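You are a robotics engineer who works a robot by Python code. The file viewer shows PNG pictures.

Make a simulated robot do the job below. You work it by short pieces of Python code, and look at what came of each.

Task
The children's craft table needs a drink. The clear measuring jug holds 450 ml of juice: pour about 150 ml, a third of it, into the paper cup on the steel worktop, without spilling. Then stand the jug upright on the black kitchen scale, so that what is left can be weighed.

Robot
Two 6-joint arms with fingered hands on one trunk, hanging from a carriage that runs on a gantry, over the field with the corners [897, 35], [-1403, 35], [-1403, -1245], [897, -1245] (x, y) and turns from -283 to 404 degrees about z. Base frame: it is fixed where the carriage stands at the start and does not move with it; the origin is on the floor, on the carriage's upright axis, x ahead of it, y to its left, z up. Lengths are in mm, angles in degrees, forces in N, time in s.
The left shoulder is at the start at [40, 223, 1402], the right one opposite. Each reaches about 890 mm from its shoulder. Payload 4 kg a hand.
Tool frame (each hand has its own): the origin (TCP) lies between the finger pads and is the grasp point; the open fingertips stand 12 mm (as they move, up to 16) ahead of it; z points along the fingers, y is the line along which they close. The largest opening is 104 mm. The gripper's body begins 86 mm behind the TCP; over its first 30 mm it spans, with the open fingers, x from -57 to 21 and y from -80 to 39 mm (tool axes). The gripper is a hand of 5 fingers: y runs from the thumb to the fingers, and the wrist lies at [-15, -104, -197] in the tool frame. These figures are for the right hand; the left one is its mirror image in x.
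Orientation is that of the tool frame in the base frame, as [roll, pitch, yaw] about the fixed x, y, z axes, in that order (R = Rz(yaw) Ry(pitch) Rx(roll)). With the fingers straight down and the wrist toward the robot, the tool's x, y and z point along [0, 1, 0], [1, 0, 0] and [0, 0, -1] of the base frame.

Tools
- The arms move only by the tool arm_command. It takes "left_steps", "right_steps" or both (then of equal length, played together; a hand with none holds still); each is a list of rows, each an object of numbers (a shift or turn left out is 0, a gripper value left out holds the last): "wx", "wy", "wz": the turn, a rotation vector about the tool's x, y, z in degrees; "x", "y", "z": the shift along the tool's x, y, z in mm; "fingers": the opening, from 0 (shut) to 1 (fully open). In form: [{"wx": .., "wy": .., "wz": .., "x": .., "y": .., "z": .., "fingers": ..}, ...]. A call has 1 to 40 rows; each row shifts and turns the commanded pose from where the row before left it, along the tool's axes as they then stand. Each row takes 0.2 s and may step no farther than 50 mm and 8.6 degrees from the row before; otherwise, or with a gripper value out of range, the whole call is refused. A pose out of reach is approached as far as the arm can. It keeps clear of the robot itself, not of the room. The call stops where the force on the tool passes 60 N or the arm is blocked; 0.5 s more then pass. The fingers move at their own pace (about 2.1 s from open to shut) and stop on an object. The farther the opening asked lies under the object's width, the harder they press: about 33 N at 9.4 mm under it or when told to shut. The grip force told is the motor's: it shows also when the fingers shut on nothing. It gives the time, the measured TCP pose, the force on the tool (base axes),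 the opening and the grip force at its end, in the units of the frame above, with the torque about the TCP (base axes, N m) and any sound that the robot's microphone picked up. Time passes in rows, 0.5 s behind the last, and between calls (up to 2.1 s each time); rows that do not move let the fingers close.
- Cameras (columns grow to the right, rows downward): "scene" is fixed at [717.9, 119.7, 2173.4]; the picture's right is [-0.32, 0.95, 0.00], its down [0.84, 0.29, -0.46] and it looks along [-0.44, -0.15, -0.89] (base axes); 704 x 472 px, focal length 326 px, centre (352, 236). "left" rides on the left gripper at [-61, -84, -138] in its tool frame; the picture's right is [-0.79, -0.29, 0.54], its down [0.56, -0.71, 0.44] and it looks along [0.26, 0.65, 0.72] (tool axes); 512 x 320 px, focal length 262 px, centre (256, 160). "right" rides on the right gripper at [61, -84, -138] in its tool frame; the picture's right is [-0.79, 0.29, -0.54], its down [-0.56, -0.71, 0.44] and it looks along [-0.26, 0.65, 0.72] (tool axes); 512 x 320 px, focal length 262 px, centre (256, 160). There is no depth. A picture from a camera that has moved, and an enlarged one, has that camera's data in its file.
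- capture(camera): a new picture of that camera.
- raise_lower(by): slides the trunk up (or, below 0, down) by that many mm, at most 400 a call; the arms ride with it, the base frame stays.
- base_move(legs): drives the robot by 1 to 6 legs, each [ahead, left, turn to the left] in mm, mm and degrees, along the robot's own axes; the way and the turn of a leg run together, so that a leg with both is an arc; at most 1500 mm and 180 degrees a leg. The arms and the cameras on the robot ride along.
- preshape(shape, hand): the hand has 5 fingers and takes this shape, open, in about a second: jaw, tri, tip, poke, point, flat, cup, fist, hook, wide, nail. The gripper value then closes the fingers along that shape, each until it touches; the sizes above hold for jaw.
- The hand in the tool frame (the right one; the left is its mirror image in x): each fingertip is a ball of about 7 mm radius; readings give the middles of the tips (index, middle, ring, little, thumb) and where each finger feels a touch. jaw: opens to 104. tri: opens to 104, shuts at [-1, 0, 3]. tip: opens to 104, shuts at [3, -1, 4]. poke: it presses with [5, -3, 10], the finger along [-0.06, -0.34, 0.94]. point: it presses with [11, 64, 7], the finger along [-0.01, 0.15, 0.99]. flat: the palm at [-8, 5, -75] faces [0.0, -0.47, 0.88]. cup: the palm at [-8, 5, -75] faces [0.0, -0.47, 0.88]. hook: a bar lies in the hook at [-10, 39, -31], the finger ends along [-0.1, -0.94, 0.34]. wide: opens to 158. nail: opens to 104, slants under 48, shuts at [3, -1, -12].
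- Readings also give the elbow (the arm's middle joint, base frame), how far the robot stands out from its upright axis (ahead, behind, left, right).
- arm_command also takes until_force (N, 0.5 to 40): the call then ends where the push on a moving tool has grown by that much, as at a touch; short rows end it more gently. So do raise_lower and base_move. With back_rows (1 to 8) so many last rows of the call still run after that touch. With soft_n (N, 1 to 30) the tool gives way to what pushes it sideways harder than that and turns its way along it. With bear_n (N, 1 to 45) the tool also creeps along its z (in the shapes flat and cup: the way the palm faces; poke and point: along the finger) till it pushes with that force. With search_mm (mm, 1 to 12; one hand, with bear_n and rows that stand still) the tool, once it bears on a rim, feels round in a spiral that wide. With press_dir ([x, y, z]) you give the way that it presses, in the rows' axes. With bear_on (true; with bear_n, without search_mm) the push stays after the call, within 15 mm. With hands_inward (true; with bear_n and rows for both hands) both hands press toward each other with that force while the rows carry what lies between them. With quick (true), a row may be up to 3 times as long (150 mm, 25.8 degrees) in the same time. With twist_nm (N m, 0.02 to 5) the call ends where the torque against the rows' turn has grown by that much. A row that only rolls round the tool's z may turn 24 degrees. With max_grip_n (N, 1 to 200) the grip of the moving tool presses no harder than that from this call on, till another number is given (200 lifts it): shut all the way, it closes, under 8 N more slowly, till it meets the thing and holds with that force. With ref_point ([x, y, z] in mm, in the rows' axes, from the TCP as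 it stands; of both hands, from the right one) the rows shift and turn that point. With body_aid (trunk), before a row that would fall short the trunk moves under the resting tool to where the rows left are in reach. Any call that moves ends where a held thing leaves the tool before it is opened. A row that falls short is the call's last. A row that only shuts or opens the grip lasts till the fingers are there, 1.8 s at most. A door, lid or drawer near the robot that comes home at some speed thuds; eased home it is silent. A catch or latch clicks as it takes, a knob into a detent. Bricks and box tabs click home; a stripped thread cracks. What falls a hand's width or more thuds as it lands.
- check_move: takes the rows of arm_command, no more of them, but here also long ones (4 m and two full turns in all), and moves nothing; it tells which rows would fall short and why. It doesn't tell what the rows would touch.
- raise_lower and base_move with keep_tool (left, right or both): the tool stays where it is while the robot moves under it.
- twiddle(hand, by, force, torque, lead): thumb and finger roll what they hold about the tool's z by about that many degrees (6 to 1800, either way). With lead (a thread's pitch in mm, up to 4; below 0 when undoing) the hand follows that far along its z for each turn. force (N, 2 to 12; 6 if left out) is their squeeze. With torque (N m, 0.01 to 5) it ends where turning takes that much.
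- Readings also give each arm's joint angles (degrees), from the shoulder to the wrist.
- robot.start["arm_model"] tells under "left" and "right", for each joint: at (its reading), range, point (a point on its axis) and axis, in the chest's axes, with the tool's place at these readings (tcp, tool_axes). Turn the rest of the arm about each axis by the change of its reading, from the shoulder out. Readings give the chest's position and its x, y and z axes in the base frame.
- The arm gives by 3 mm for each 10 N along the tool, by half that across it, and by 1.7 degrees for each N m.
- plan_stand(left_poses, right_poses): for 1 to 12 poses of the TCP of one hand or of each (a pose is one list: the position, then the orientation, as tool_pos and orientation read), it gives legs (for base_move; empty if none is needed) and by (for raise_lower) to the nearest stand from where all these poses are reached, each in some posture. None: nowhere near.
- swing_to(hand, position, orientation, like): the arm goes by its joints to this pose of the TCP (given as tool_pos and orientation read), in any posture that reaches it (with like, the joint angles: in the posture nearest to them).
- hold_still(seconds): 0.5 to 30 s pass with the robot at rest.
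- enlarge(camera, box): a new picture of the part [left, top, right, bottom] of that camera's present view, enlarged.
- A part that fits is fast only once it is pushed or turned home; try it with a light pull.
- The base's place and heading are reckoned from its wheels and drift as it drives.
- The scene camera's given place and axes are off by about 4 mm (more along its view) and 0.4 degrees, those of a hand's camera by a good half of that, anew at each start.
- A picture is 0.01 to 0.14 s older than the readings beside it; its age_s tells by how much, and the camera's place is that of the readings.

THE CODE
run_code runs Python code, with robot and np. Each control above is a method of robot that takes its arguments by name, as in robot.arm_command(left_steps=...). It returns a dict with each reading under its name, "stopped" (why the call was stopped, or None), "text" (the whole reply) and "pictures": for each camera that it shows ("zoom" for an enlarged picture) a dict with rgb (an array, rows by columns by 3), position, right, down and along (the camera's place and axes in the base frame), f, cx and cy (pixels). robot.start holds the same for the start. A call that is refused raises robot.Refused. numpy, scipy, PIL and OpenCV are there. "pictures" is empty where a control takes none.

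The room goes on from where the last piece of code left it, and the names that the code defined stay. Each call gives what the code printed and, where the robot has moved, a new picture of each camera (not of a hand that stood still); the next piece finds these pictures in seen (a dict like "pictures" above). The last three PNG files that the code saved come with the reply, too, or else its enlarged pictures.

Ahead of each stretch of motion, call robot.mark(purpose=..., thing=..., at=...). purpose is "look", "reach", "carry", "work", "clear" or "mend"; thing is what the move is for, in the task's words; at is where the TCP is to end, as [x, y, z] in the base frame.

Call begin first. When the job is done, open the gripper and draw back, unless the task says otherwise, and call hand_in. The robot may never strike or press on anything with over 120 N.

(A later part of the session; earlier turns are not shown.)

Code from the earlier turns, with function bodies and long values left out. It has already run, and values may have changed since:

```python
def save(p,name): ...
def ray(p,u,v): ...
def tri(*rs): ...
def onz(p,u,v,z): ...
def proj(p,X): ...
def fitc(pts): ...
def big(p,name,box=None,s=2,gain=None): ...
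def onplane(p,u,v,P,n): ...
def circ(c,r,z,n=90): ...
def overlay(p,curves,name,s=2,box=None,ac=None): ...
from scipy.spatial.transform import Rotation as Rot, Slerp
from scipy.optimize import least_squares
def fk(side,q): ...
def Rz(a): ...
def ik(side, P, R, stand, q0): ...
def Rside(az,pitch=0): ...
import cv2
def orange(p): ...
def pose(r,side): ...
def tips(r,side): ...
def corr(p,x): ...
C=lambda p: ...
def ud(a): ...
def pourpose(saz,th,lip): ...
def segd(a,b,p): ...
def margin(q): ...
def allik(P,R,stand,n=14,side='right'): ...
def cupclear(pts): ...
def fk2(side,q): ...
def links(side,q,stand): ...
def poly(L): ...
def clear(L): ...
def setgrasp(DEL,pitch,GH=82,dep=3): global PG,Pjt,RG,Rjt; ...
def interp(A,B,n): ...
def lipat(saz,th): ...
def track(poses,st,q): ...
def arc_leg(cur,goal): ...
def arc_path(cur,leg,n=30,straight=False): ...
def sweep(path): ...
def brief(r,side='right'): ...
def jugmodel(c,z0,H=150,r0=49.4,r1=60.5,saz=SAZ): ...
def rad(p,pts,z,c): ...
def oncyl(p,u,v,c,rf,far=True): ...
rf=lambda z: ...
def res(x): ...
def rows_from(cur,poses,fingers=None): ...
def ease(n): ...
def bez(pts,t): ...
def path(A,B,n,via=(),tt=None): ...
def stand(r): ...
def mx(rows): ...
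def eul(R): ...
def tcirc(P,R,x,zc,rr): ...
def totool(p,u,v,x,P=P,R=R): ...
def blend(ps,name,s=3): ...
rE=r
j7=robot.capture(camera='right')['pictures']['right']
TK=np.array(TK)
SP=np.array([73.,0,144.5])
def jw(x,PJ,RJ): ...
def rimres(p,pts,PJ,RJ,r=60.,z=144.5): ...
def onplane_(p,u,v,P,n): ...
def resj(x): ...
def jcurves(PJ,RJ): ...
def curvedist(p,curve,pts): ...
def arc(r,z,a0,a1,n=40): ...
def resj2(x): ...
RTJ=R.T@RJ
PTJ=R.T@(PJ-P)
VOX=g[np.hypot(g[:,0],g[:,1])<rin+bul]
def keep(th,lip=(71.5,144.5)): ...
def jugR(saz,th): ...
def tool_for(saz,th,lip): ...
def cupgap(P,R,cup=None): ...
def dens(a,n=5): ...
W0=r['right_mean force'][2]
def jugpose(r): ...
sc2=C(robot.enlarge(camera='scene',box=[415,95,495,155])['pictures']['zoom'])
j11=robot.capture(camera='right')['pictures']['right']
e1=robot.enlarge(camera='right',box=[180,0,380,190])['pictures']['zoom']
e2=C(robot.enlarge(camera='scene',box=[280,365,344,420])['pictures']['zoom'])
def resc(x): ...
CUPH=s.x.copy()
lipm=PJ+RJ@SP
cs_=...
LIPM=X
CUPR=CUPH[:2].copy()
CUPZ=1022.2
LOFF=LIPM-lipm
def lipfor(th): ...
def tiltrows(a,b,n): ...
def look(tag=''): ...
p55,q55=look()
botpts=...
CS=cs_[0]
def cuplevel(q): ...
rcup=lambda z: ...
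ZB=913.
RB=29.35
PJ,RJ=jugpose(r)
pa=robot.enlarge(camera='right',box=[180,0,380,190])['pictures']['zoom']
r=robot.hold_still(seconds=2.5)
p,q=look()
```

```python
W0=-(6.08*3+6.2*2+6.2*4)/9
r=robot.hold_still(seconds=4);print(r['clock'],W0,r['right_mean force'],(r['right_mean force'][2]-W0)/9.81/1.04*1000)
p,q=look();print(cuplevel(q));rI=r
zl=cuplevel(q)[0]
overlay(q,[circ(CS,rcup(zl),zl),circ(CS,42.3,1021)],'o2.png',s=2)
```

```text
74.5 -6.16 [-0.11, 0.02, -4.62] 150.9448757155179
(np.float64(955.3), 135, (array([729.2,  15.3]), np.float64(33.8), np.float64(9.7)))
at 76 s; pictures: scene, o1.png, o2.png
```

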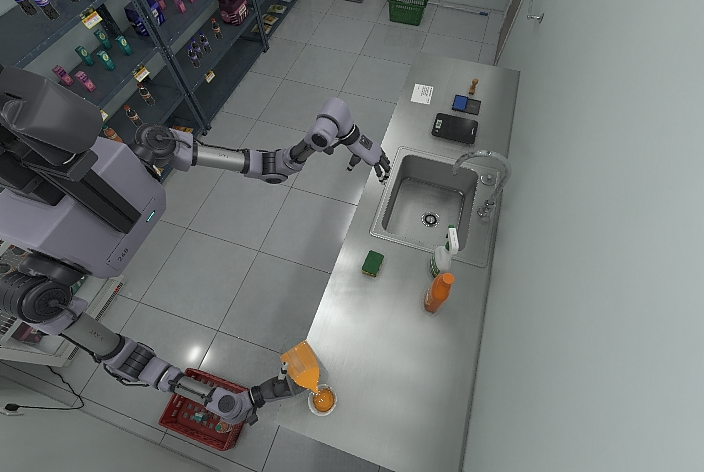

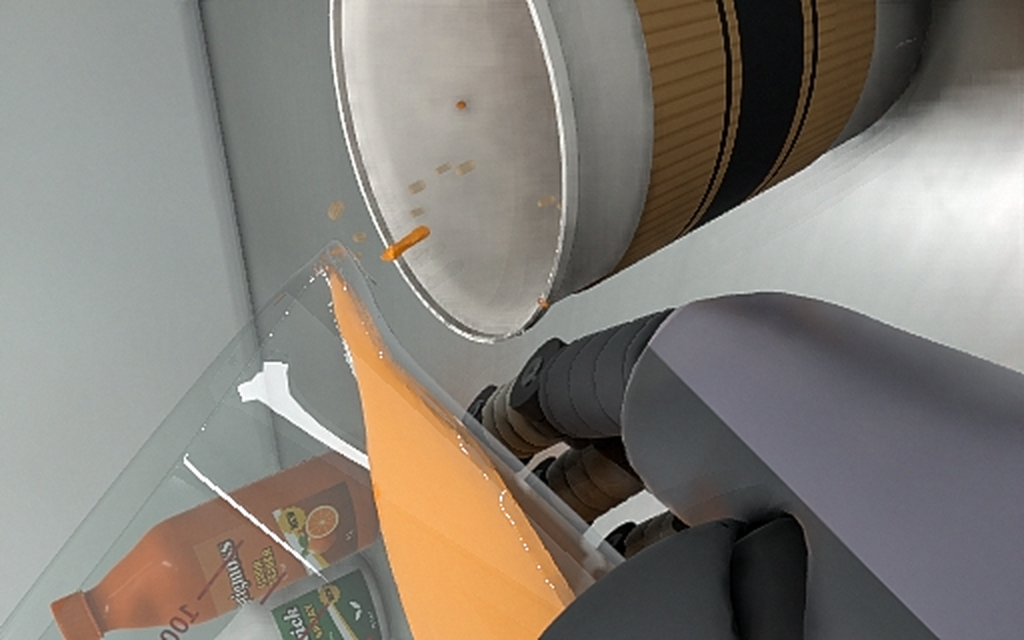

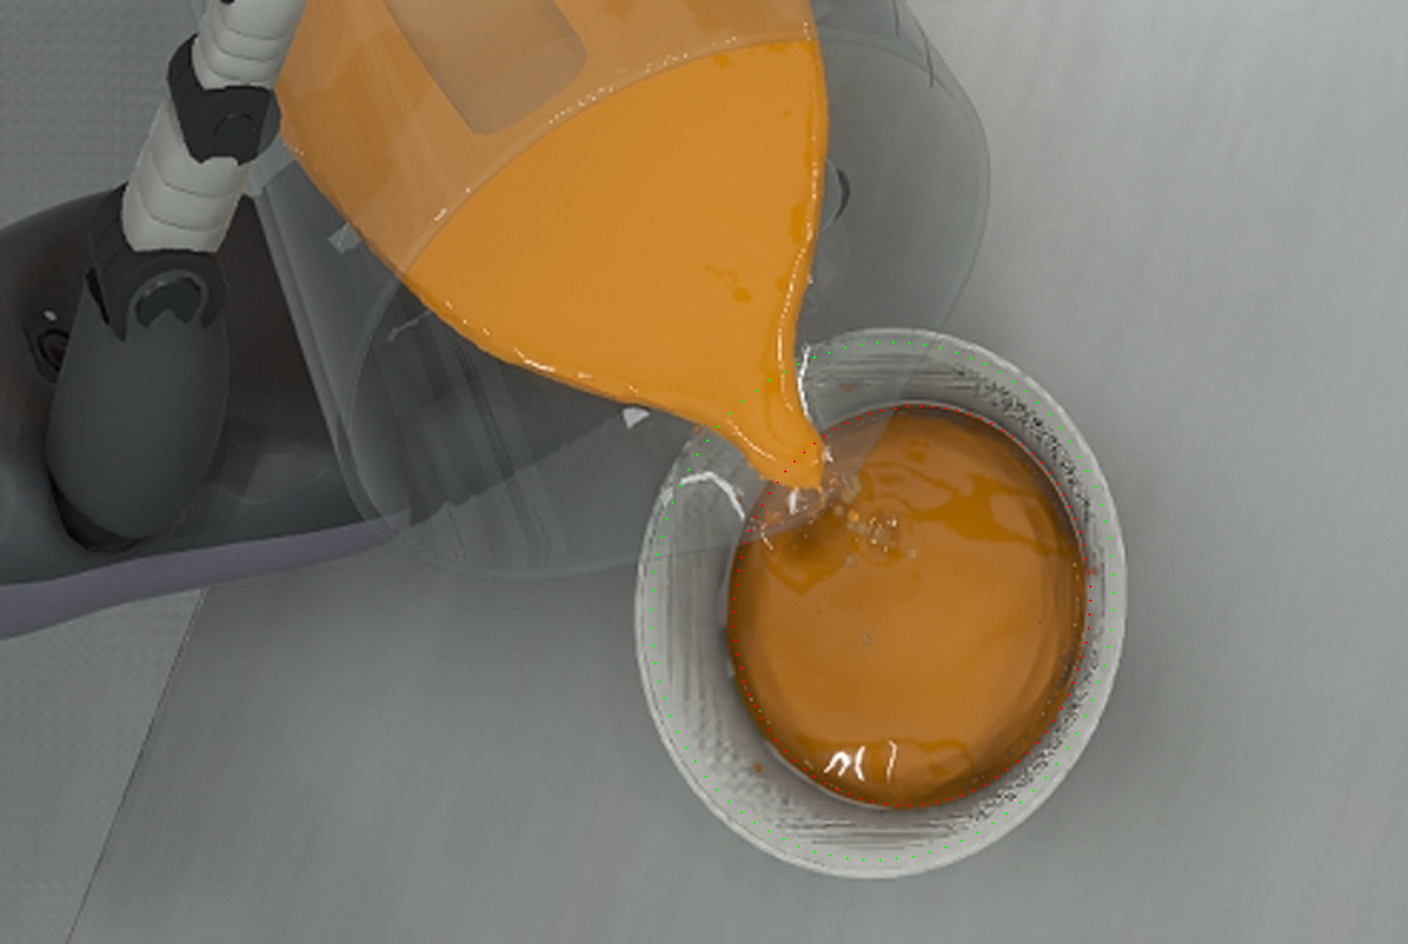

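```python
def camR(p): return np.c_[p['right'],p['down'],p['along']]
# jug fixed in the hand camera's frame (from the fit with j7)
Pj7,Rj7=pose(rE,'right');PJ7,RJ7=Pj7+Rj7@PTJ,Rj7@RTJ
RCJ=camR(j7).T@RJ7;PCJ=camR(j7).T@(PJ7-j7['position'])
def jugcam(p): return p['position']+camR(p)@PCJ,camR(p)@RCJ
def edge_pts(p,rows,c0,c1):
    a=p['rgb'].astype(float);sat=(a[...,0]-a[...,2])/(a.sum(2)+1);br=a[...,0];L=[]
    for v in rows:
        i=np.where((sat[v,c0:c1]>.2)&(br[v,c0:c1]>.72*np.percentile(br[v,c0:c1][sat[v,c0:c1]>.2],80)))[0]
        runs=np.split(i,np.where(np.diff(i)>2)[0]+1);run=max(runs,key=len);L.append((c0+run[0],v+.5))
    return np.array(L,float)
def jugvol(p,pts):
    PJ,RJ=jugcam(p);zs=[]
    for u,v in pts:
        o,d=ray(p,u,v);X=o+np.linspace(50,400,3501)[:,None]*d;J=(X-PJ)@RJ
        g=np.hypot(J[:,0],J[:,1])-(52.1+.07*(J[:,2]-67));i=np.where(np.diff(np.sign(g))!=0)[0]
        zs.append(X[i[-1],2])
    zs=np.array(zs);h=(VOX@RJ.T+PJ)[:,2]
    return [(round(float((h<z).sum()/1000))) for z in zs],round(float(np.degrees(np.arccos(RJ[2,2]))),1)
j12=robot.capture(camera='right')['pictures']['right']
for pic in (j11,j12):
    pts=edge_pts(pic,range(170,225,6),225,300);print(pts[:,0],jugvol(pic,pts))
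overlay(j12,[],'o1.png',s=3,ac=.2)
q=C(robot.enlarge(camera='scene',box=[302,380,342,420])['pictures']['zoom']);overlay(q,[],'o2.png',s=2);qq=q
```

```text
[242. 242. 242. 243. 243. 244. 245. 246. 247. 248.] ([435, 436, 444, 444, 452, 449, 449, 452, 452, 452], 45.0)
Traceback (most recent call last):
  File "code46", line 23, in <module>
    pts=edge_pts(pic,range(170,225,6),225,300);print(pts[:,0],jugvol(pic,pts))
  File "code46", line 10, in edge_pts
    i=np.where((sat[v,c0:c1]>.2)&(br[v,c0:c1]>.72*np.percentile(br[v,c0:c1][sat[v,c0:c1]>.2],80)))[0]
                                                  ~~~~~~~~~~~~~^^^^^^^^^^^^^^^^^^^^^^^^^^^^^^^^^
IndexError: index -1 is out of bounds for axis 0 with size 0
at 78 s; pictures: none, as the robot has not moved
```

```python
pts=edge_pts(j12,range(150,212,6),225,300);print(pts[:,0],jugvol(j12,pts))
pts=edge_pts(j11,range(150,212,6),225,300);print(pts[:,0],jugvol(j11,pts))
pts=edge_pts(e1,range(245,320,8),170,300);print(pts[:,0],jugvol(e1,pts))
pts=edge_pts(p,range(245,320,8),170,300);print(pts[:,0],jugvol(p,pts))
overlay(j12,[],'o1.png',s=3,ac=.2)
q=C(robot.enlarge(camera='scene',box=[292,378,352,422])['pictures']['zoom']);overlay(q,[],'o2.png',s=2);qq=q
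```

```text
[240. 242. 244. 246. 248. 249. 251. 254. 256. 258. 260.] ([285, 282, 281, 280, 281, 291, 294, 287, 291, 296, 301], 59.0)
[242. 240. 240. 242. 242. 242. 243. 243. 244. 245. 245.] ([435, 447, 451, 435, 435, 444, 437, 444, 444, 444, 453], 45.0)
[196. 196. 195. 195. 194. 195. 195. 196. 196. 197.] ([419, 413, 419, 419, 420, 419, 419, 419, 425, 422], 45.0)
[187. 188. 191. 193. 195. 197. 200. 202. 205. 207.] ([283, 288, 284, 286, 289, 292, 291, 296, 296, 302], 59.0)
at 81 s; pictures: o1.png, o2.png
```

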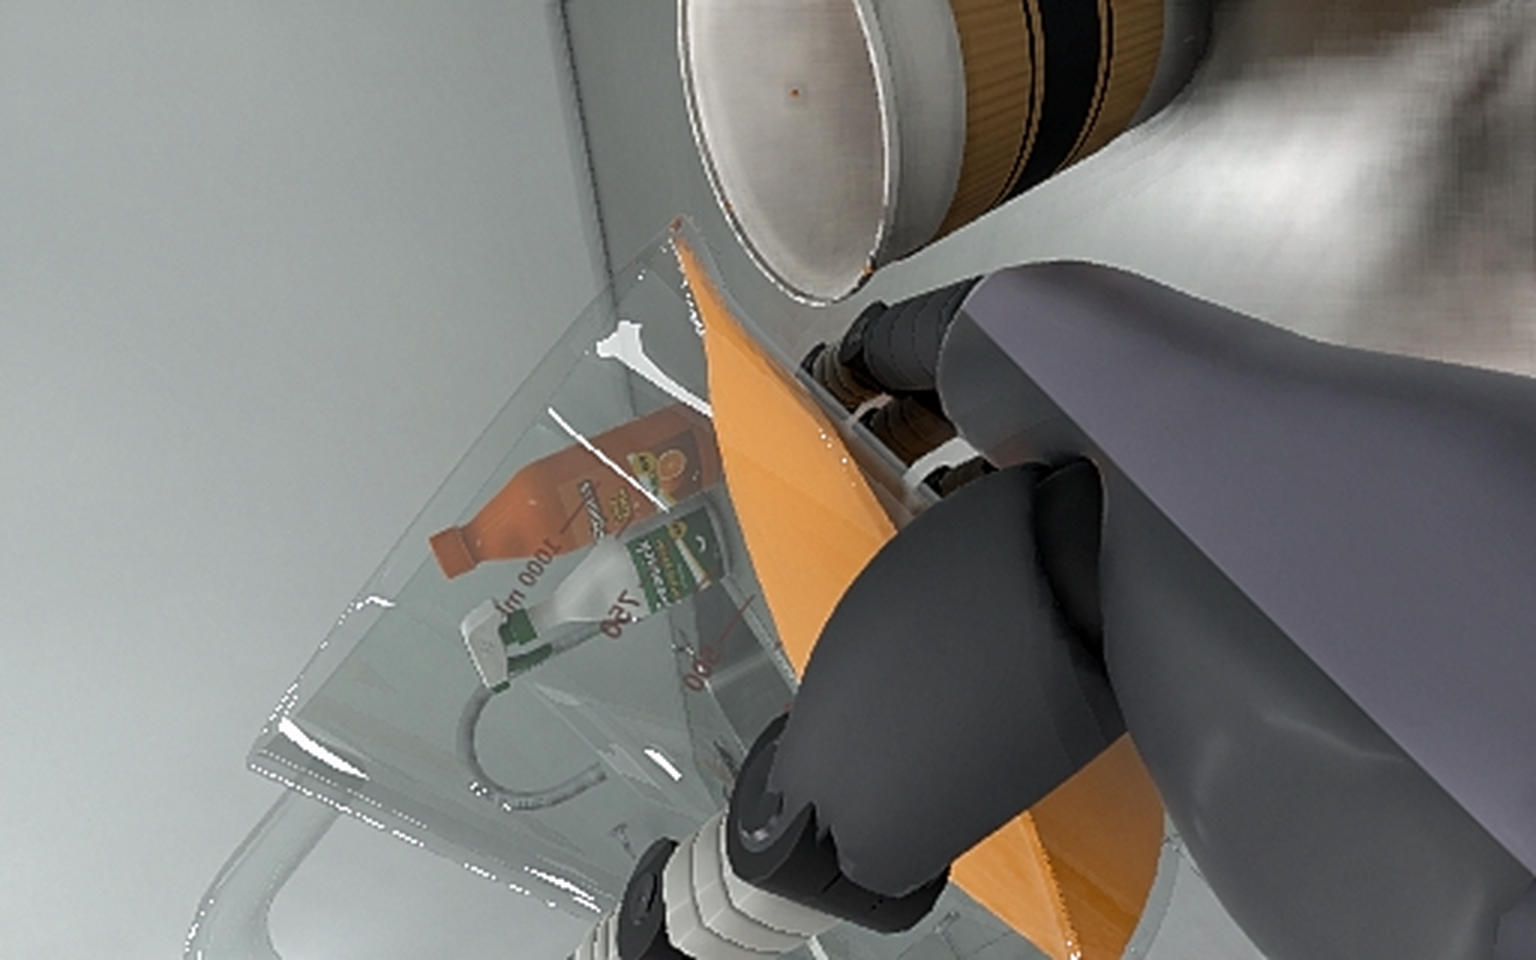

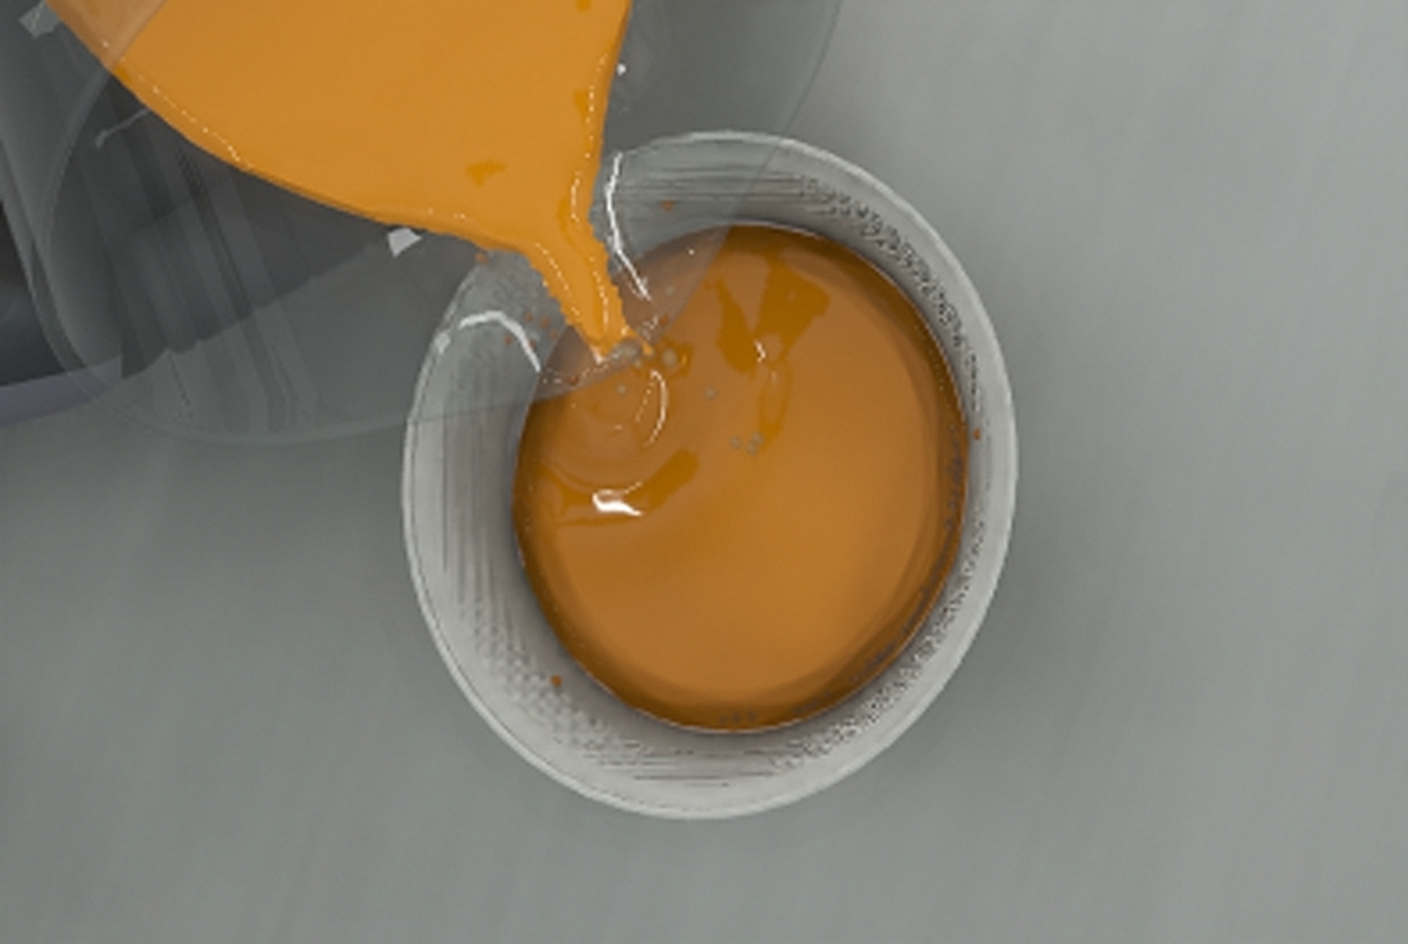

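```python
A=tool_for(53,59,lipfor(59))
lip45=lipfor(45)+5*ud(53)+[0,0,2]
first=[tool_for(53,t,lipfor(59)+(lip45-lipfor(59))*(59-t)/14) for t in (57.5,54,49.5,45)]
Rlev=jugR(53,0)@RTJ.T
END=(np.array([645,-170,1130.]),Rlev)
n=15;t=np.linspace(0,1,n+1)[1:];tt=1-(1-t)**1.5
second=path(first[-1],END,n,via=[first[-1][0]+[-6,-8,18],END[0]+[0,40,0]],tt=tt)
pp=first+second
print([cupgap(P,R,CUPR) for P,R in pp]);rows=rows_from(A,pp);print(mx(rows))
tr=track(pp,stand(rI),np.array(rI['right_joint angles']));print(min(clear(t[2])[0] for t in tr),tr[-1][0],max(t[1] for t in tr))
ck=robot.check_move(right_steps=rows)['text'];print(ck)
assert 'fall short' not in ck and min(min(cupgap(P,R,CUPR)) for P,R in pp)>=9
robot.mark(purpose='work',thing='tip the measuring jug back upright',at=END[0].tolist())
r=robot.arm_command(right_steps=rows);brief(r);rJ=r
print('scale',[onz(sc2,u/2,v/2,928) for u,v in [(432,272),(1078,408),(1003,775),(325,628)]],'mid',onz(sc2,765/2,540/2,928),'T',onz(sc2,415/2,567/2,928),'display',onz(sc2,485/2,465/2,928))
q=C(robot.enlarge(camera='scene',box=[292,378,352,422])['pictures']['zoom']);overlay(q,[],'o2.png',s=2);qq=q
w=C(robot.enlarge(camera='scene',box=[230,320,400,450])['pictures']['zoom']);overlay(w,[],'o1.png',s=2)
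```

```text
[[10, 27], [11, 29], [12, 31], [13, 33], [20, 41], [25, 50], [33, 59], [44, 68], [52, 76], [61, 83], [69, 90], [75, 96], [81, 100], [87, 104], [92, 107], [96, 110], [100, 112], [102, 114], [104, 115]]
(np.float64(10.058764539657094), np.float64(4.500000000000002))
124 [ -8.8  17.3   0.  107.  100.1 -38.5   9.7] 1.0865581853886099e-11
every row is in reach
right fingertips at the last pose, as now bent (base frame): [[657.0, -105.0, 1144.0], [648.0, -110.0, 1122.0], [651.0, -112.0, 1101.0], [667.0, -119.0, 1077.0], [633.0, -229.0, 1131.0]]
{'stopped': None, 'clock': 87.9, 'right_tool_pos': [642.3, -168.0, 1130.4], 'right_orientation': [45.4, -88.8, -54.9], 'right_ft_force': [0.0, 1.2, -3.5], 'right_moment': [0.0, -0.02, -0.04], 'right_grip_width': 104.0, 'right_grip_force': 33.1, 'right_shape': 'wide', 'right_fingertips': [[12.4, 62.9, -1.1], [-9.7, 58.0, 5.0], [-30.8, 56.2, 1.6], [-54.2, 50.3, -15.8], [1.1, -62.0, 0.2]], 'right_touch': [[13.3, 56.0, -23.0], [-9.3, 54.0, 4.4], [-30.4, 52.4, 1.3], [-52.9, 45.9, -20.7], [2.6, -54.8, -9.7]], 'right_joint angles': [-8.4, 16.8, 0.0, 106.9, 99.2, -38.9, 10.4], 'right_elbow': [830.8, -622.9, 1159.0], "right joints allow a turn about the tool's z of": [140.0, -110.0], 'robot x, y, heading': [508.7, -644.1, 90.2], 'chest position': [509.1, -644.9, 1489.0]}
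scale [array([-747.9,  103.2,  928. ]), array([-751.1,  320.2,  928. ]), array([-581.,  321.,  928.]), array([-576.4,  102.8,  928. ])] mid [-659.2  231.6  928. ] T [-611.9  125.1  928. ] display [-664.4  137.9  928. ]
at 88 s; pictures: scene, right, o2.png, o1.png
```

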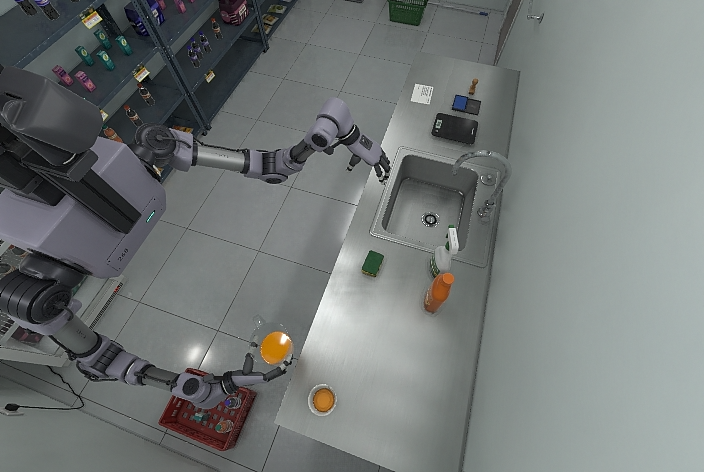

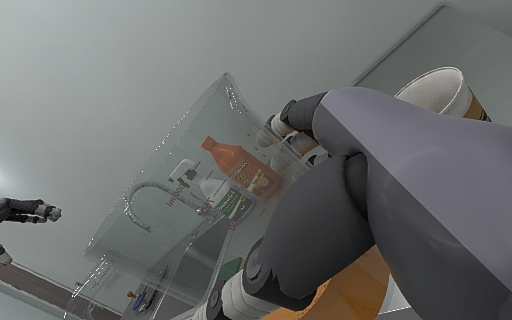

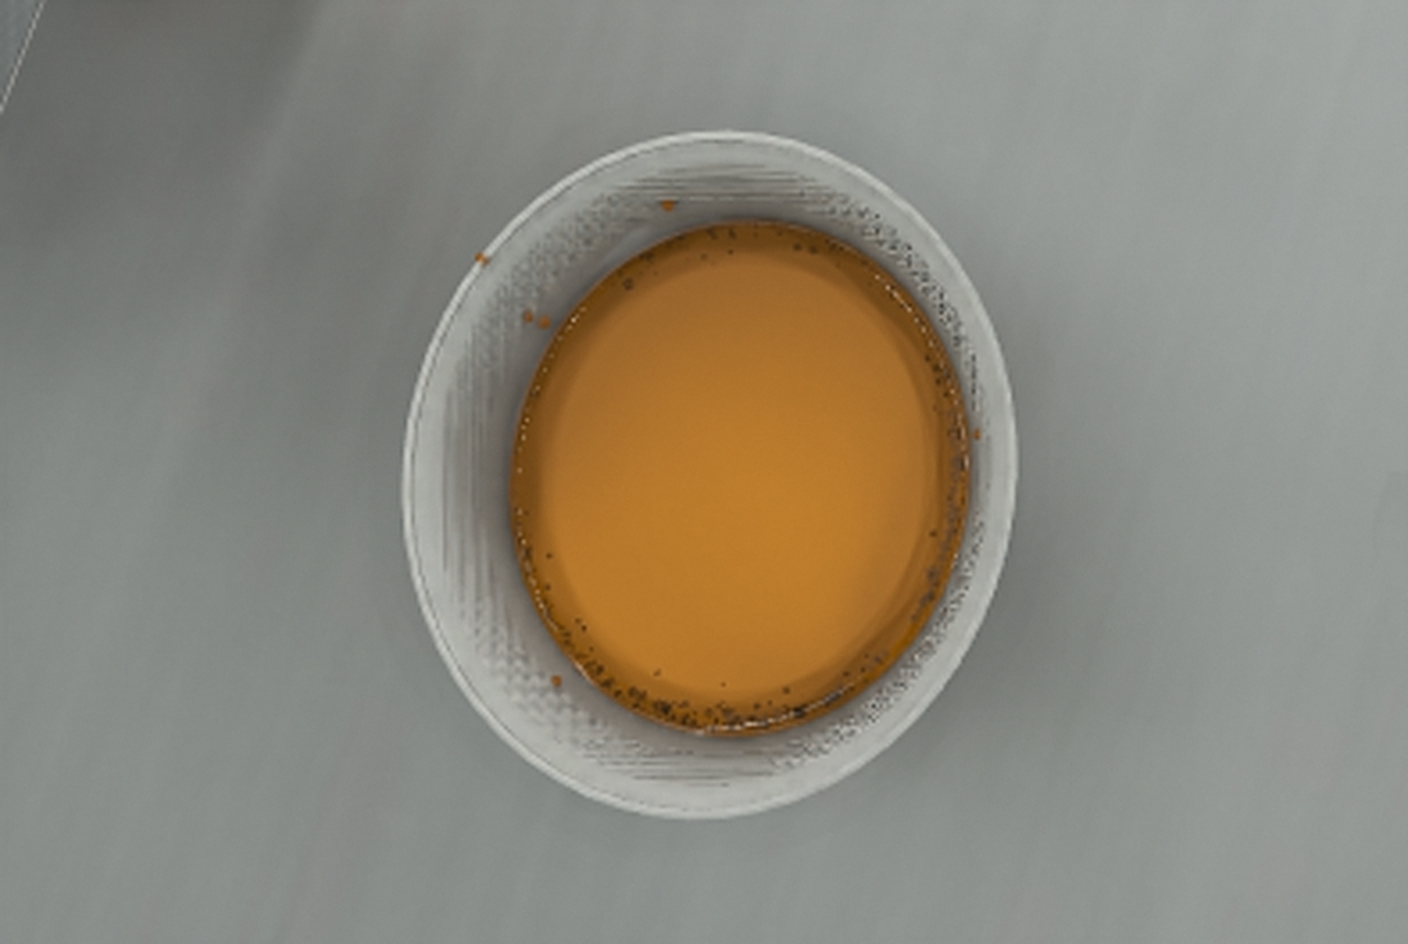

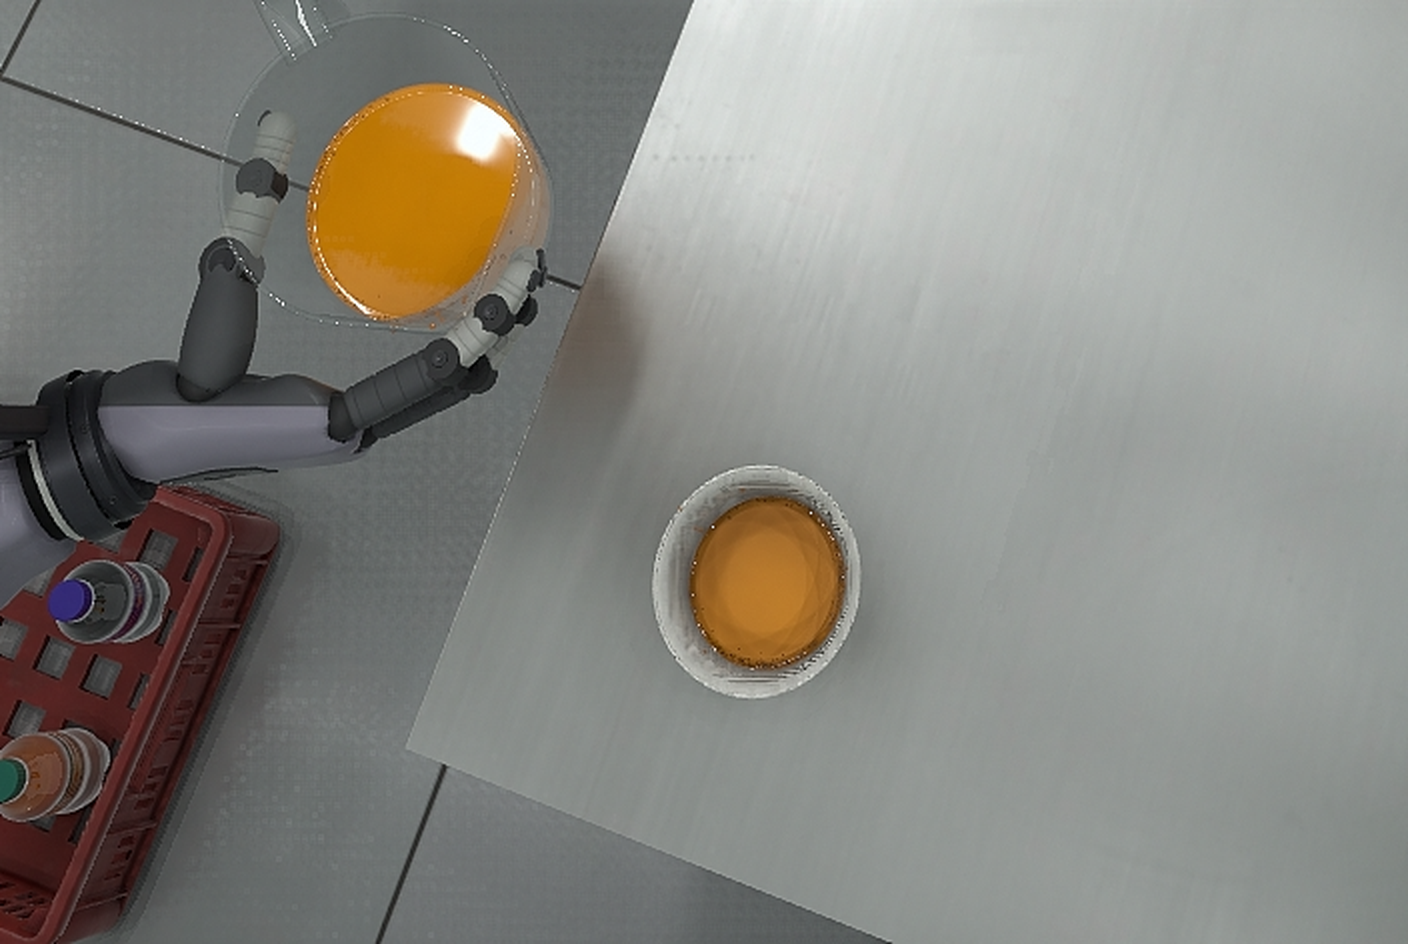

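```python
r=robot.hold_still(seconds=5);rJ=r;print(r['right_mean force'],'g',(r['right_mean force'][2]-W0)/9.81*1000)
pts=[(u/2,v/2) for u,v in [(511,490),(525,385),(570,300),(650,240),(745,220),(840,243),(920,310),(962,400),(970,470),(950,580),(890,670),(810,722),(725,738),(630,712),(555,640),(520,560)]]
s=least_squares(lambda x:rad(qq,pts,x[0],CS)-rcup(x[0]),[950.]);z=s.x[0];zz=np.arange(ZB,z,.05);print(z,(np.pi*rcup(zz)**2).sum()*.05/1000,fitc([onz(qq,u,v,z) for u,v in pts]))
```

```text
[-0.12, -0.1, -4.48] g 171.2538226299694
966.1543429337886 177.49787297981752 (array([729.2,  14.7]), np.float64(35.5), np.float64(0.8))
at 93 s; pictures: scene, right
```

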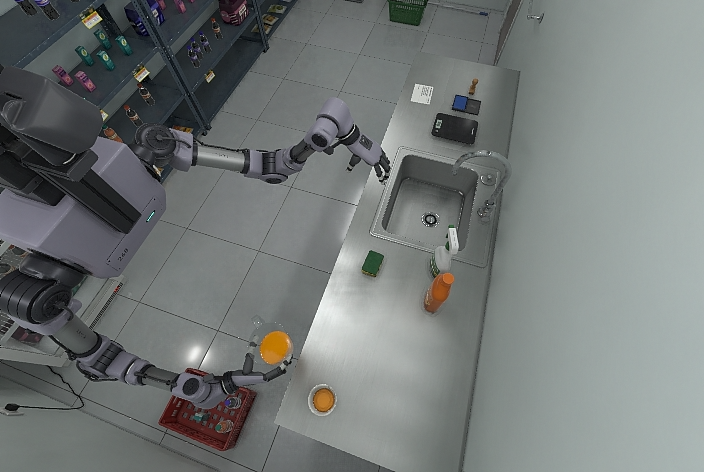

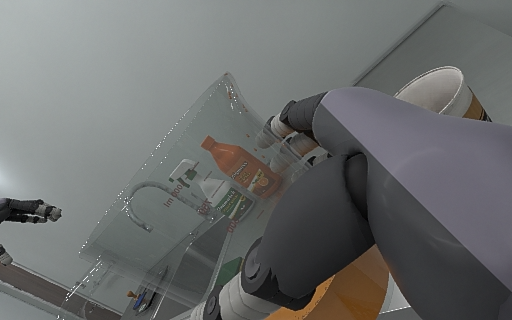

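```python
SCALE=np.array([-662,228,928.])
PL=SCALE-Rlev@PTJ;print(PL)
cur=rJ['robot x, y, heading'];goal=(PL[0]-143,PL[1]-555,cur[2])
q,e,_=ik('right',PL,Rlev,(goal[0],goal[1],cur[2],1489),np.array(rJ['right_joint angles']));print(q,e,clear(links('right',q,(goal[0],goal[1],cur[2],1489))))
leg=arc_leg(cur,goal);print(leg)
robot.mark(purpose='carry',thing='measuring jug to the kitchen scale',at=PL.tolist())
r=robot.base_move(legs=[[float(v) for v in leg]]);brief(r);rK=r
h8=C(robot.enlarge(camera='scene',box=[395,85,515,175])['pictures']['zoom'])
overlay(h8,jcurves(*jugpose(rK))+[tips(rK,'right'),circ(SCALE,49,928)],'o1.png',s=2)
j13=robot.capture(camera='right')['pictures']['right']
SCC=np.array([[-747.9,103.2,928],[-751.1,320.2,928],[-581,321,928],[-576.4,102.8,928],[-747.9,103.2,928]])
overlay(j13,jcurves(*jugcam(j13))+[poly(SCC)],'o2.png',s=3,ac=.2)
```

```text
[-655.5  227.6 1007.4]
[ 15.1  12.5   0.   55.1 119.5 -53.8 -25.5] 4.660010399860584e-13 (1102, 24)
[np.float64(321.2380961400965), np.float64(1306.0773579284607), 0]
{'stopped': None, 'clock': 100.3, 'right_tool_pos': [-645.6, 161.4, 1130.5], 'right_orientation': [47.7, -88.6, -58.2], 'right_ft_force': [-0.3, 0.7, -3.9], 'right_moment': [0.02, -0.01, 0.03], 'right_grip_width': 103.1, 'right_grip_force': 32.7, 'right_shape': 'wide', 'right_fingertips': [[11.0, 63.2, -1.3], [-9.8, 56.5, 5.1], [-30.7, 54.8, 1.7], [-53.2, 50.1, -15.8], [1.1, -62.6, -0.2]], 'right_touch': [[12.6, 55.3, -23.2], [-10.0, 53.0, 3.9], [-29.7, 50.5, 0.7], [-52.4, 43.9, -19.2], [1.2, -55.6, -9.8]], 'right_joint angles': [-8.4, 16.8, 0.0, 106.8, 99.2, -38.9, 10.4], 'right_elbow': [-466.0, -297.9, 1155.8], 'robot x, y, heading': [-789.1, -312.1, 89.1], 'chest position': [-788.2, -312.2, 1488.7]}
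at 100 s; pictures: scene, right, left, o1.png, o2.png
```

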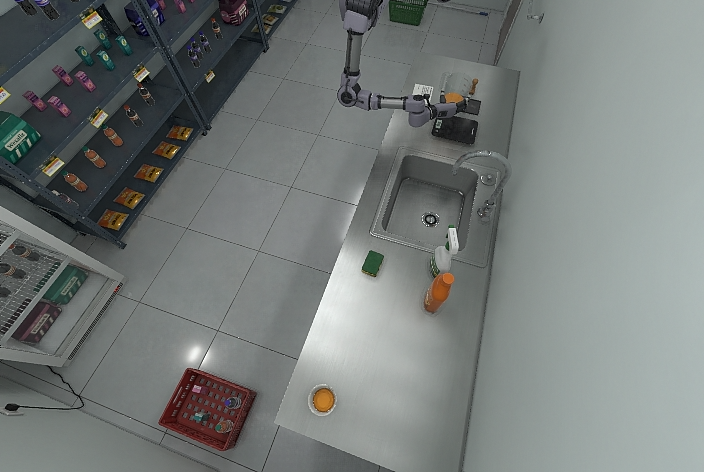

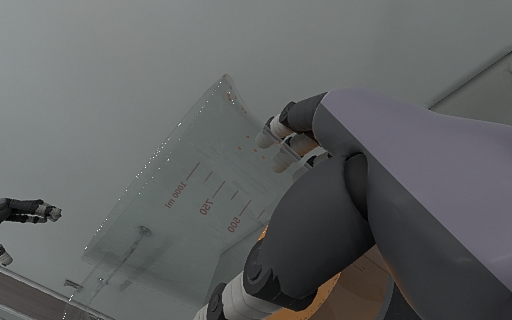

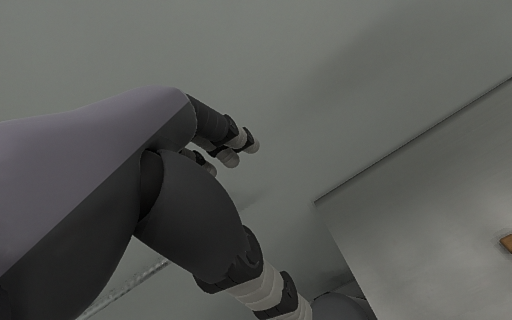

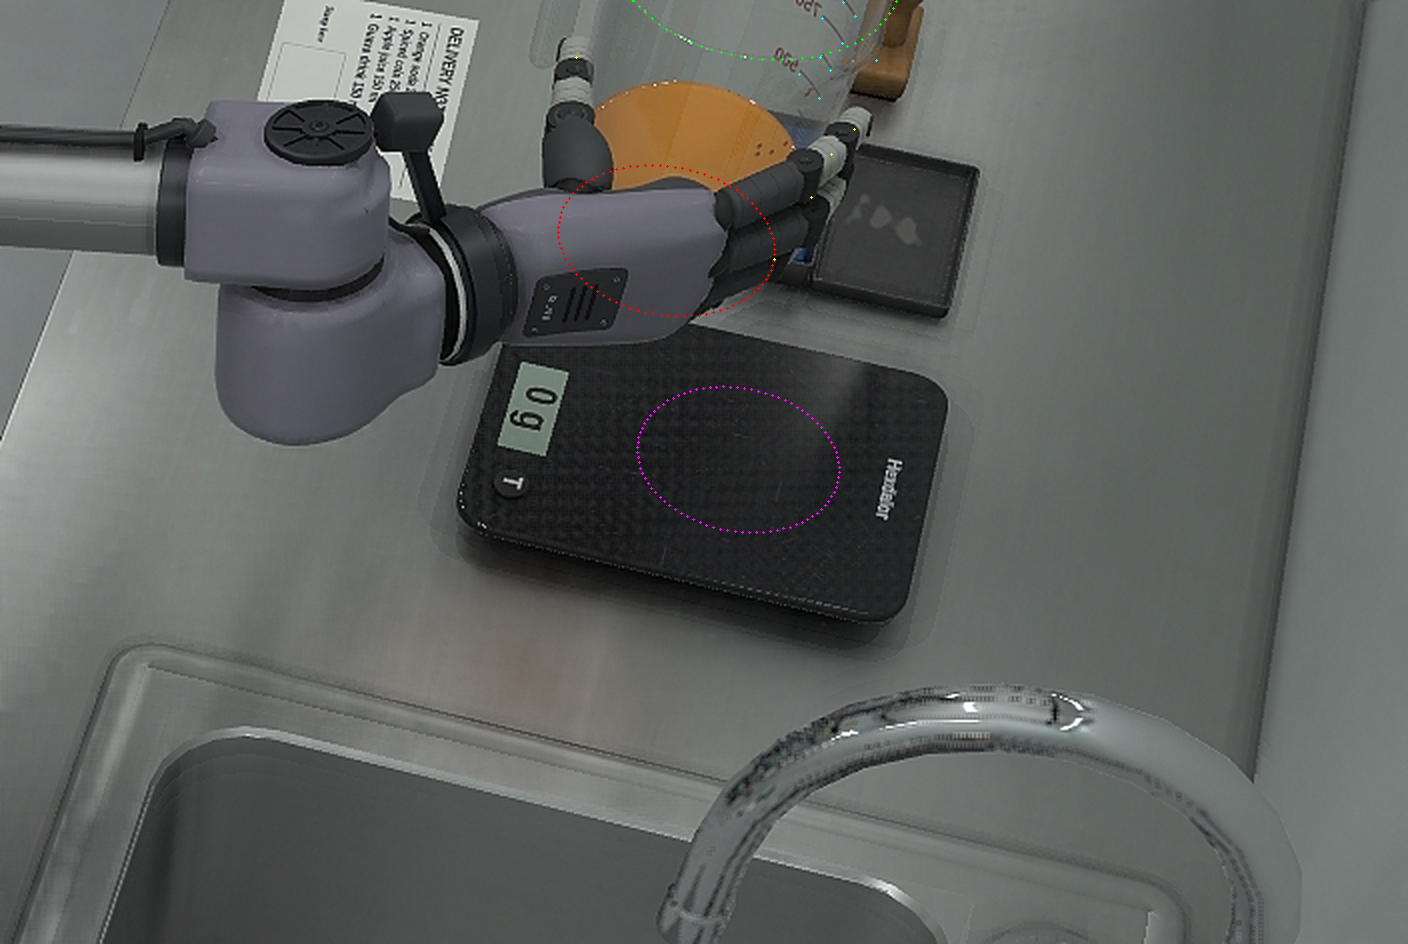

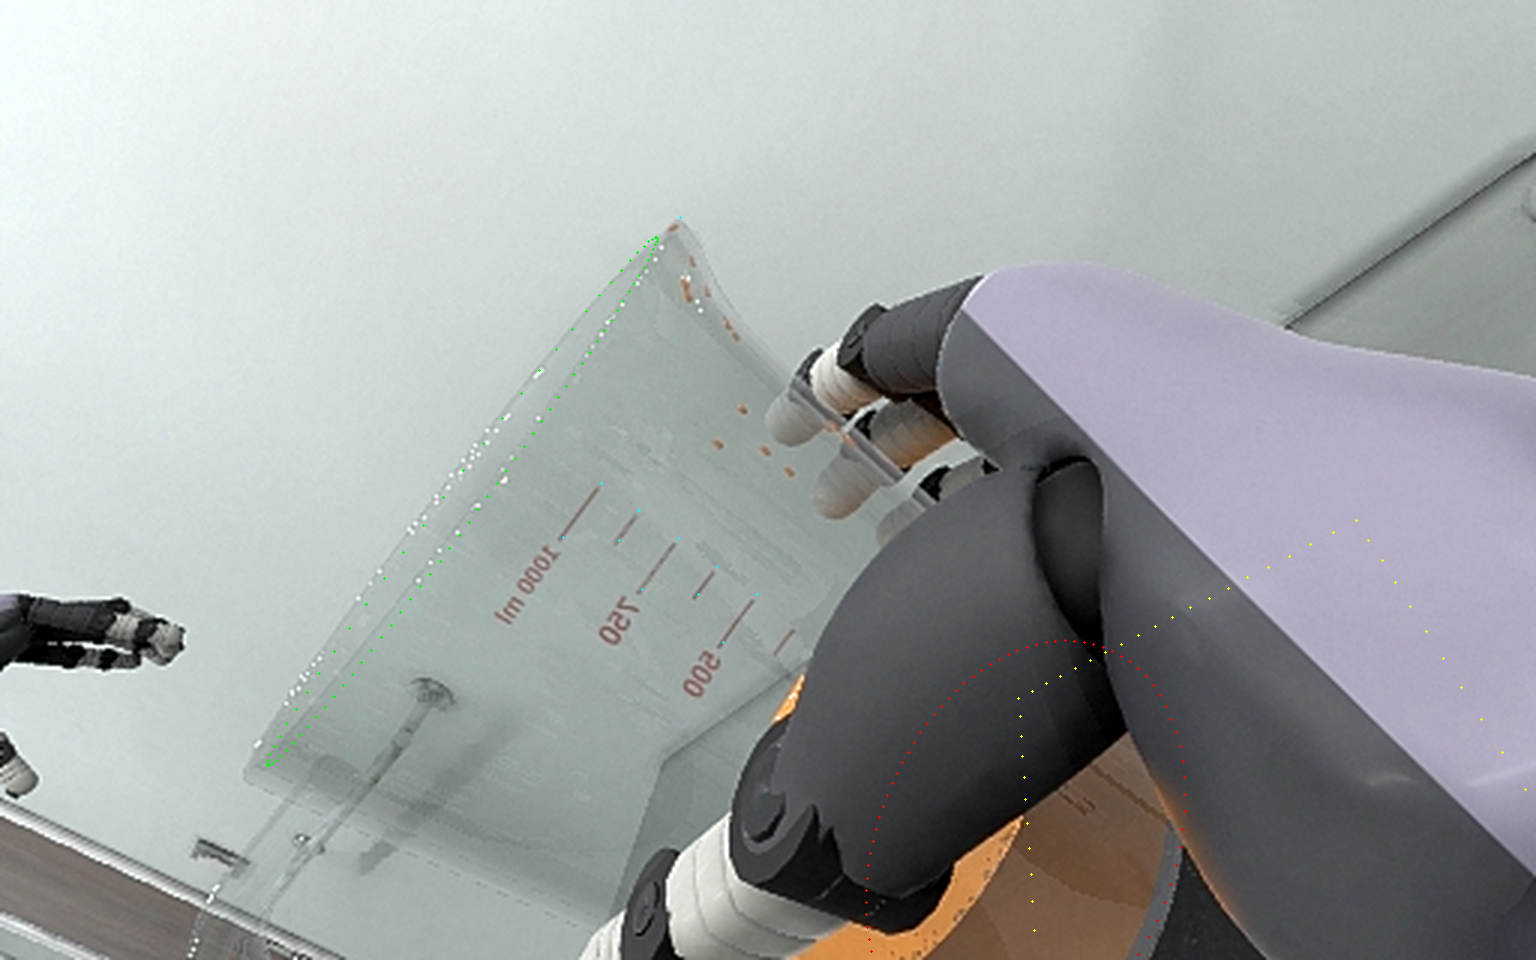

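```python
tR2=np.array([(598,488),(559,541),(637,515),(615,545),(675,543),(638,593),(714,571),(694,600),(753,600),(717,649)])/3
nearR2=np.array([(540,372),(506,417),(470,460),(412,527),(360,598),(300,690),(258,745)])/3;farR2=np.array([(610,320),(540,418),(505,479),(420,580)])/3
PJa,RJa=jugcam(j13)
def res3(x):
    PJ,RJ=jw(x,PJa,RJa)
    return np.r_[(proj(j13,TK@RJ.T+PJ)-tR2).ravel(),proj(j13,RJ@SP+PJ)-np.array([679,219])/3,curvedist(j13,arc(58.5,144.5,-175,-20)@RJ.T+PJ,nearR2)*.7,curvedist(j13,arc(58.5,144.5,20,160)@RJ.T+PJ,farR2)*.7,x[:3]/3,x[3:]/2]
s=least_squares(res3,np.zeros(6));print(s.x,np.abs(s.fun).max())
PJb,RJb=jw(s.x,PJa,RJa);print('up',RJa[:,2].round(3).tolist(),RJb[:,2].round(3).tolist())
cur=pose(rK,'right')
fix=Rot.align_vectors([[0,0,1]],[RJb[:,2]])[0].as_matrix();Rp=fix@cur[1]
pb=cur[1].T@(PJb-cur[0]);print('base in tool',pb)
TGT=np.array([-662,229,950.])-Rp@pb
pp=path(cur,(TGT,Rp),9,via=[TGT+[0,0,65]])
tr=track(pp+[(TGT-[0,0,30],Rp)],stand(rK),np.array(rK['right_joint angles']));print([clear(t[2])[1] for t in tr],tr[-1][0],max(t[1] for t in tr))
robot.mark(purpose='carry',thing='measuring jug onto the kitchen scale',at=(TGT-[0,0,22]).tolist())
r=robot.arm_command(right_steps=rows_from(cur,pp));brief(r)
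assert not r['stopped']
down=rows_from((TGT,Rp),[(TGT-[0,0,2.0*k],Rp) for k in range(1,16)])
r=robot.arm_command(right_steps=down,until_force=2.5);brief(r);rL=r
h9=C(robot.enlarge(camera='scene',box=[405,90,505,165])['pictures']['zoom'])
overlay(h9,jcurves(*jugpose(rL)),'o1.png',s=2)
```

```text
[-1.6 -3.4  0.7 -0.6  0.7 -0.3] 1.4591033323334544
up [0.001, 0.007, 1.0] [0.013, 0.018, 1.0]
base in tool [-78.7  -6.5   5.1]
[143, 135, 124, 111, 96, 80, 66, 53, 45, 15] [ 13.9  10.5   0.   55.7 118.8 -53.3 -27.9] 4.0517415393298826e-12
{'stopped': None, 'clock': 102.6, 'right_tool_pos': [-655.9, 230.3, 1029.2], 'right_orientation': [76.2, -87.8, -86.6], 'right_ft_force': [-0.4, -0.8, -4.3], 'right_moment': [0.0, -0.04, 0.0], 'right_grip_width': 102.0, 'right_grip_force': 33.1, 'right_shape': 'wide', 'right_fingertips': [[11.0, 63.2, -1.3], [-9.8, 56.5, 5.1], [-30.7, 54.8, 1.7], [-53.2, 50.1, -15.8], [0.4, -61.9, 0.3]], 'right_touch': [[13.0, 55.1, -22.2], [-9.5, 52.6, 3.4], [-30.3, 51.3, 1.5], [-52.9, 43.8, -19.1], [0.9, -56.2, -9.7]], 'right_joint angles': [9.7, 11.1, 0.0, 67.8, 114.0, -49.4, -18.9], 'right_elbow': [-497.2, -191.3, 1161.7], "right joints allow a turn about the tool's z of": [130.0, -20.0], 'robot x, y, heading': [-789.2, -312.1, 89.1], 'chest position': [-788.2, -312.2, 1488.7]}
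{'stopped': "stopped in row 11 (right hand): the force on the tool changed by as much as was asked; the commanded pose now lies on the row's line, as far along as the tool got", 'clock': 105.3, 'right_tool_pos': [-657.6, 230.7, 1010.7], 'right_orientation': [75.6, -88.0, -86.0], 'right_ft_force': [0.4, -0.4, -1.7], 'right_moment': [-0.1, 0.05, 0.03], 'right_grip_width': 102.3, 'right_grip_force': 33.0, 'right_shape': 'wide', 'right_fingertips': [[11.9, 63.1, -0.3], [-10.4, 56.2, 4.5], [-30.5, 56.5, 2.0], [-54.0, 52.5, -18.7], [-1.2, -61.4, 0.5]], 'right_touch': [[13.0, 54.8, -23.7], [-10.0, 54.5, 4.2], [-29.9, 52.3, 1.5], None, [0.1, -55.6, -9.6]], 'right_joint angles': [12.2, 10.8, 0.0, 60.4, 117.0, -51.8, -24.2], 'right_elbow': [-502.3, -176.2, 1165.9], "right joints allow a turn about the tool's z of": [130.0, -20.0], 'robot x, y, heading': [-789.1, -312.1, 89.1], 'chest position': [-788.1, -312.2, 1488.7]}
clock: 105.3
left_tool_pos: [-1204.9, 284.2, 1337.1]
left_orientation: [180.0, 0.0, 179.2]
left_ft_force: [0.0, -0.8, -0.5]
left_moment: [0.02, -0.05, -0.01]
left_grip_width: 103.6
left_grip_force: 0.1
left_shape: jaw
left_fingertips: [[-11.5, 58.5, 3.0], [10.2, 59.3, 4.0], [30.9, 59.3, 0.1], [54.8, 54.6, -17.7], [-0.4, -59.2, 2.4]]
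left_joint angles: [45.7, 28.1, 0.0, 98.7, 29.0, -106.3, 4.3]
left_elbow: [-1168.4, -31.0, 1296.8]
right_tool_pos: [-657.6, 230.7, 1010.7]
right_orientation: [75.6, -88.0, -86.0]
right_ft_force: [0.4, -0.4, -1.7]
right_moment: [-0.1, 0.05, 0.03]
right_grip_width: 102.3
right_grip_force: 33.0
right_shape: wide
right_fingertips: [[11.9, 63.1, -0.3], [-10.4, 56.2, 4.5], [-30.5, 56.5, 2.0], [-54.0, 52.5, -18.7], [-1.2, -61.4, 0.5]]
right_touch: [[13.0, 54.8, -23.7], [-10.0, 54.5, 4.2], [-29.9, 52.3, 1.5], -, [0.1, -55.6, -9.6]]
right_joint angles: [12.2, 10.8, 0.0, 60.4, 117.0, -51.8, -24.2]
right_elbow: [-502.3, -176.2, 1165.9]
right joints allow a turn about the tool's z of: [130.0, -20.0]
trunk travel left (down, up): [-663.0, 137.0]
robot x, y, heading: [-789.1, -312.1, 89.1]
stands out: [668.0, 94.0, 487.0, 370.0]
chest position: [-788.1, -312.2, 1488.7]
chest axes: [[0.0135, 0.9999, -0.0002], [-0.9999, 0.0135, 0.0], [0.0, 0.0002, 1.0]]
stopped in row 11 (right hand): the force on the tool changed by as much as was asked; the commanded pose now lies on the row's line, as far along as the tool got
at 105 s; pictures: scene, right, o1.png
```

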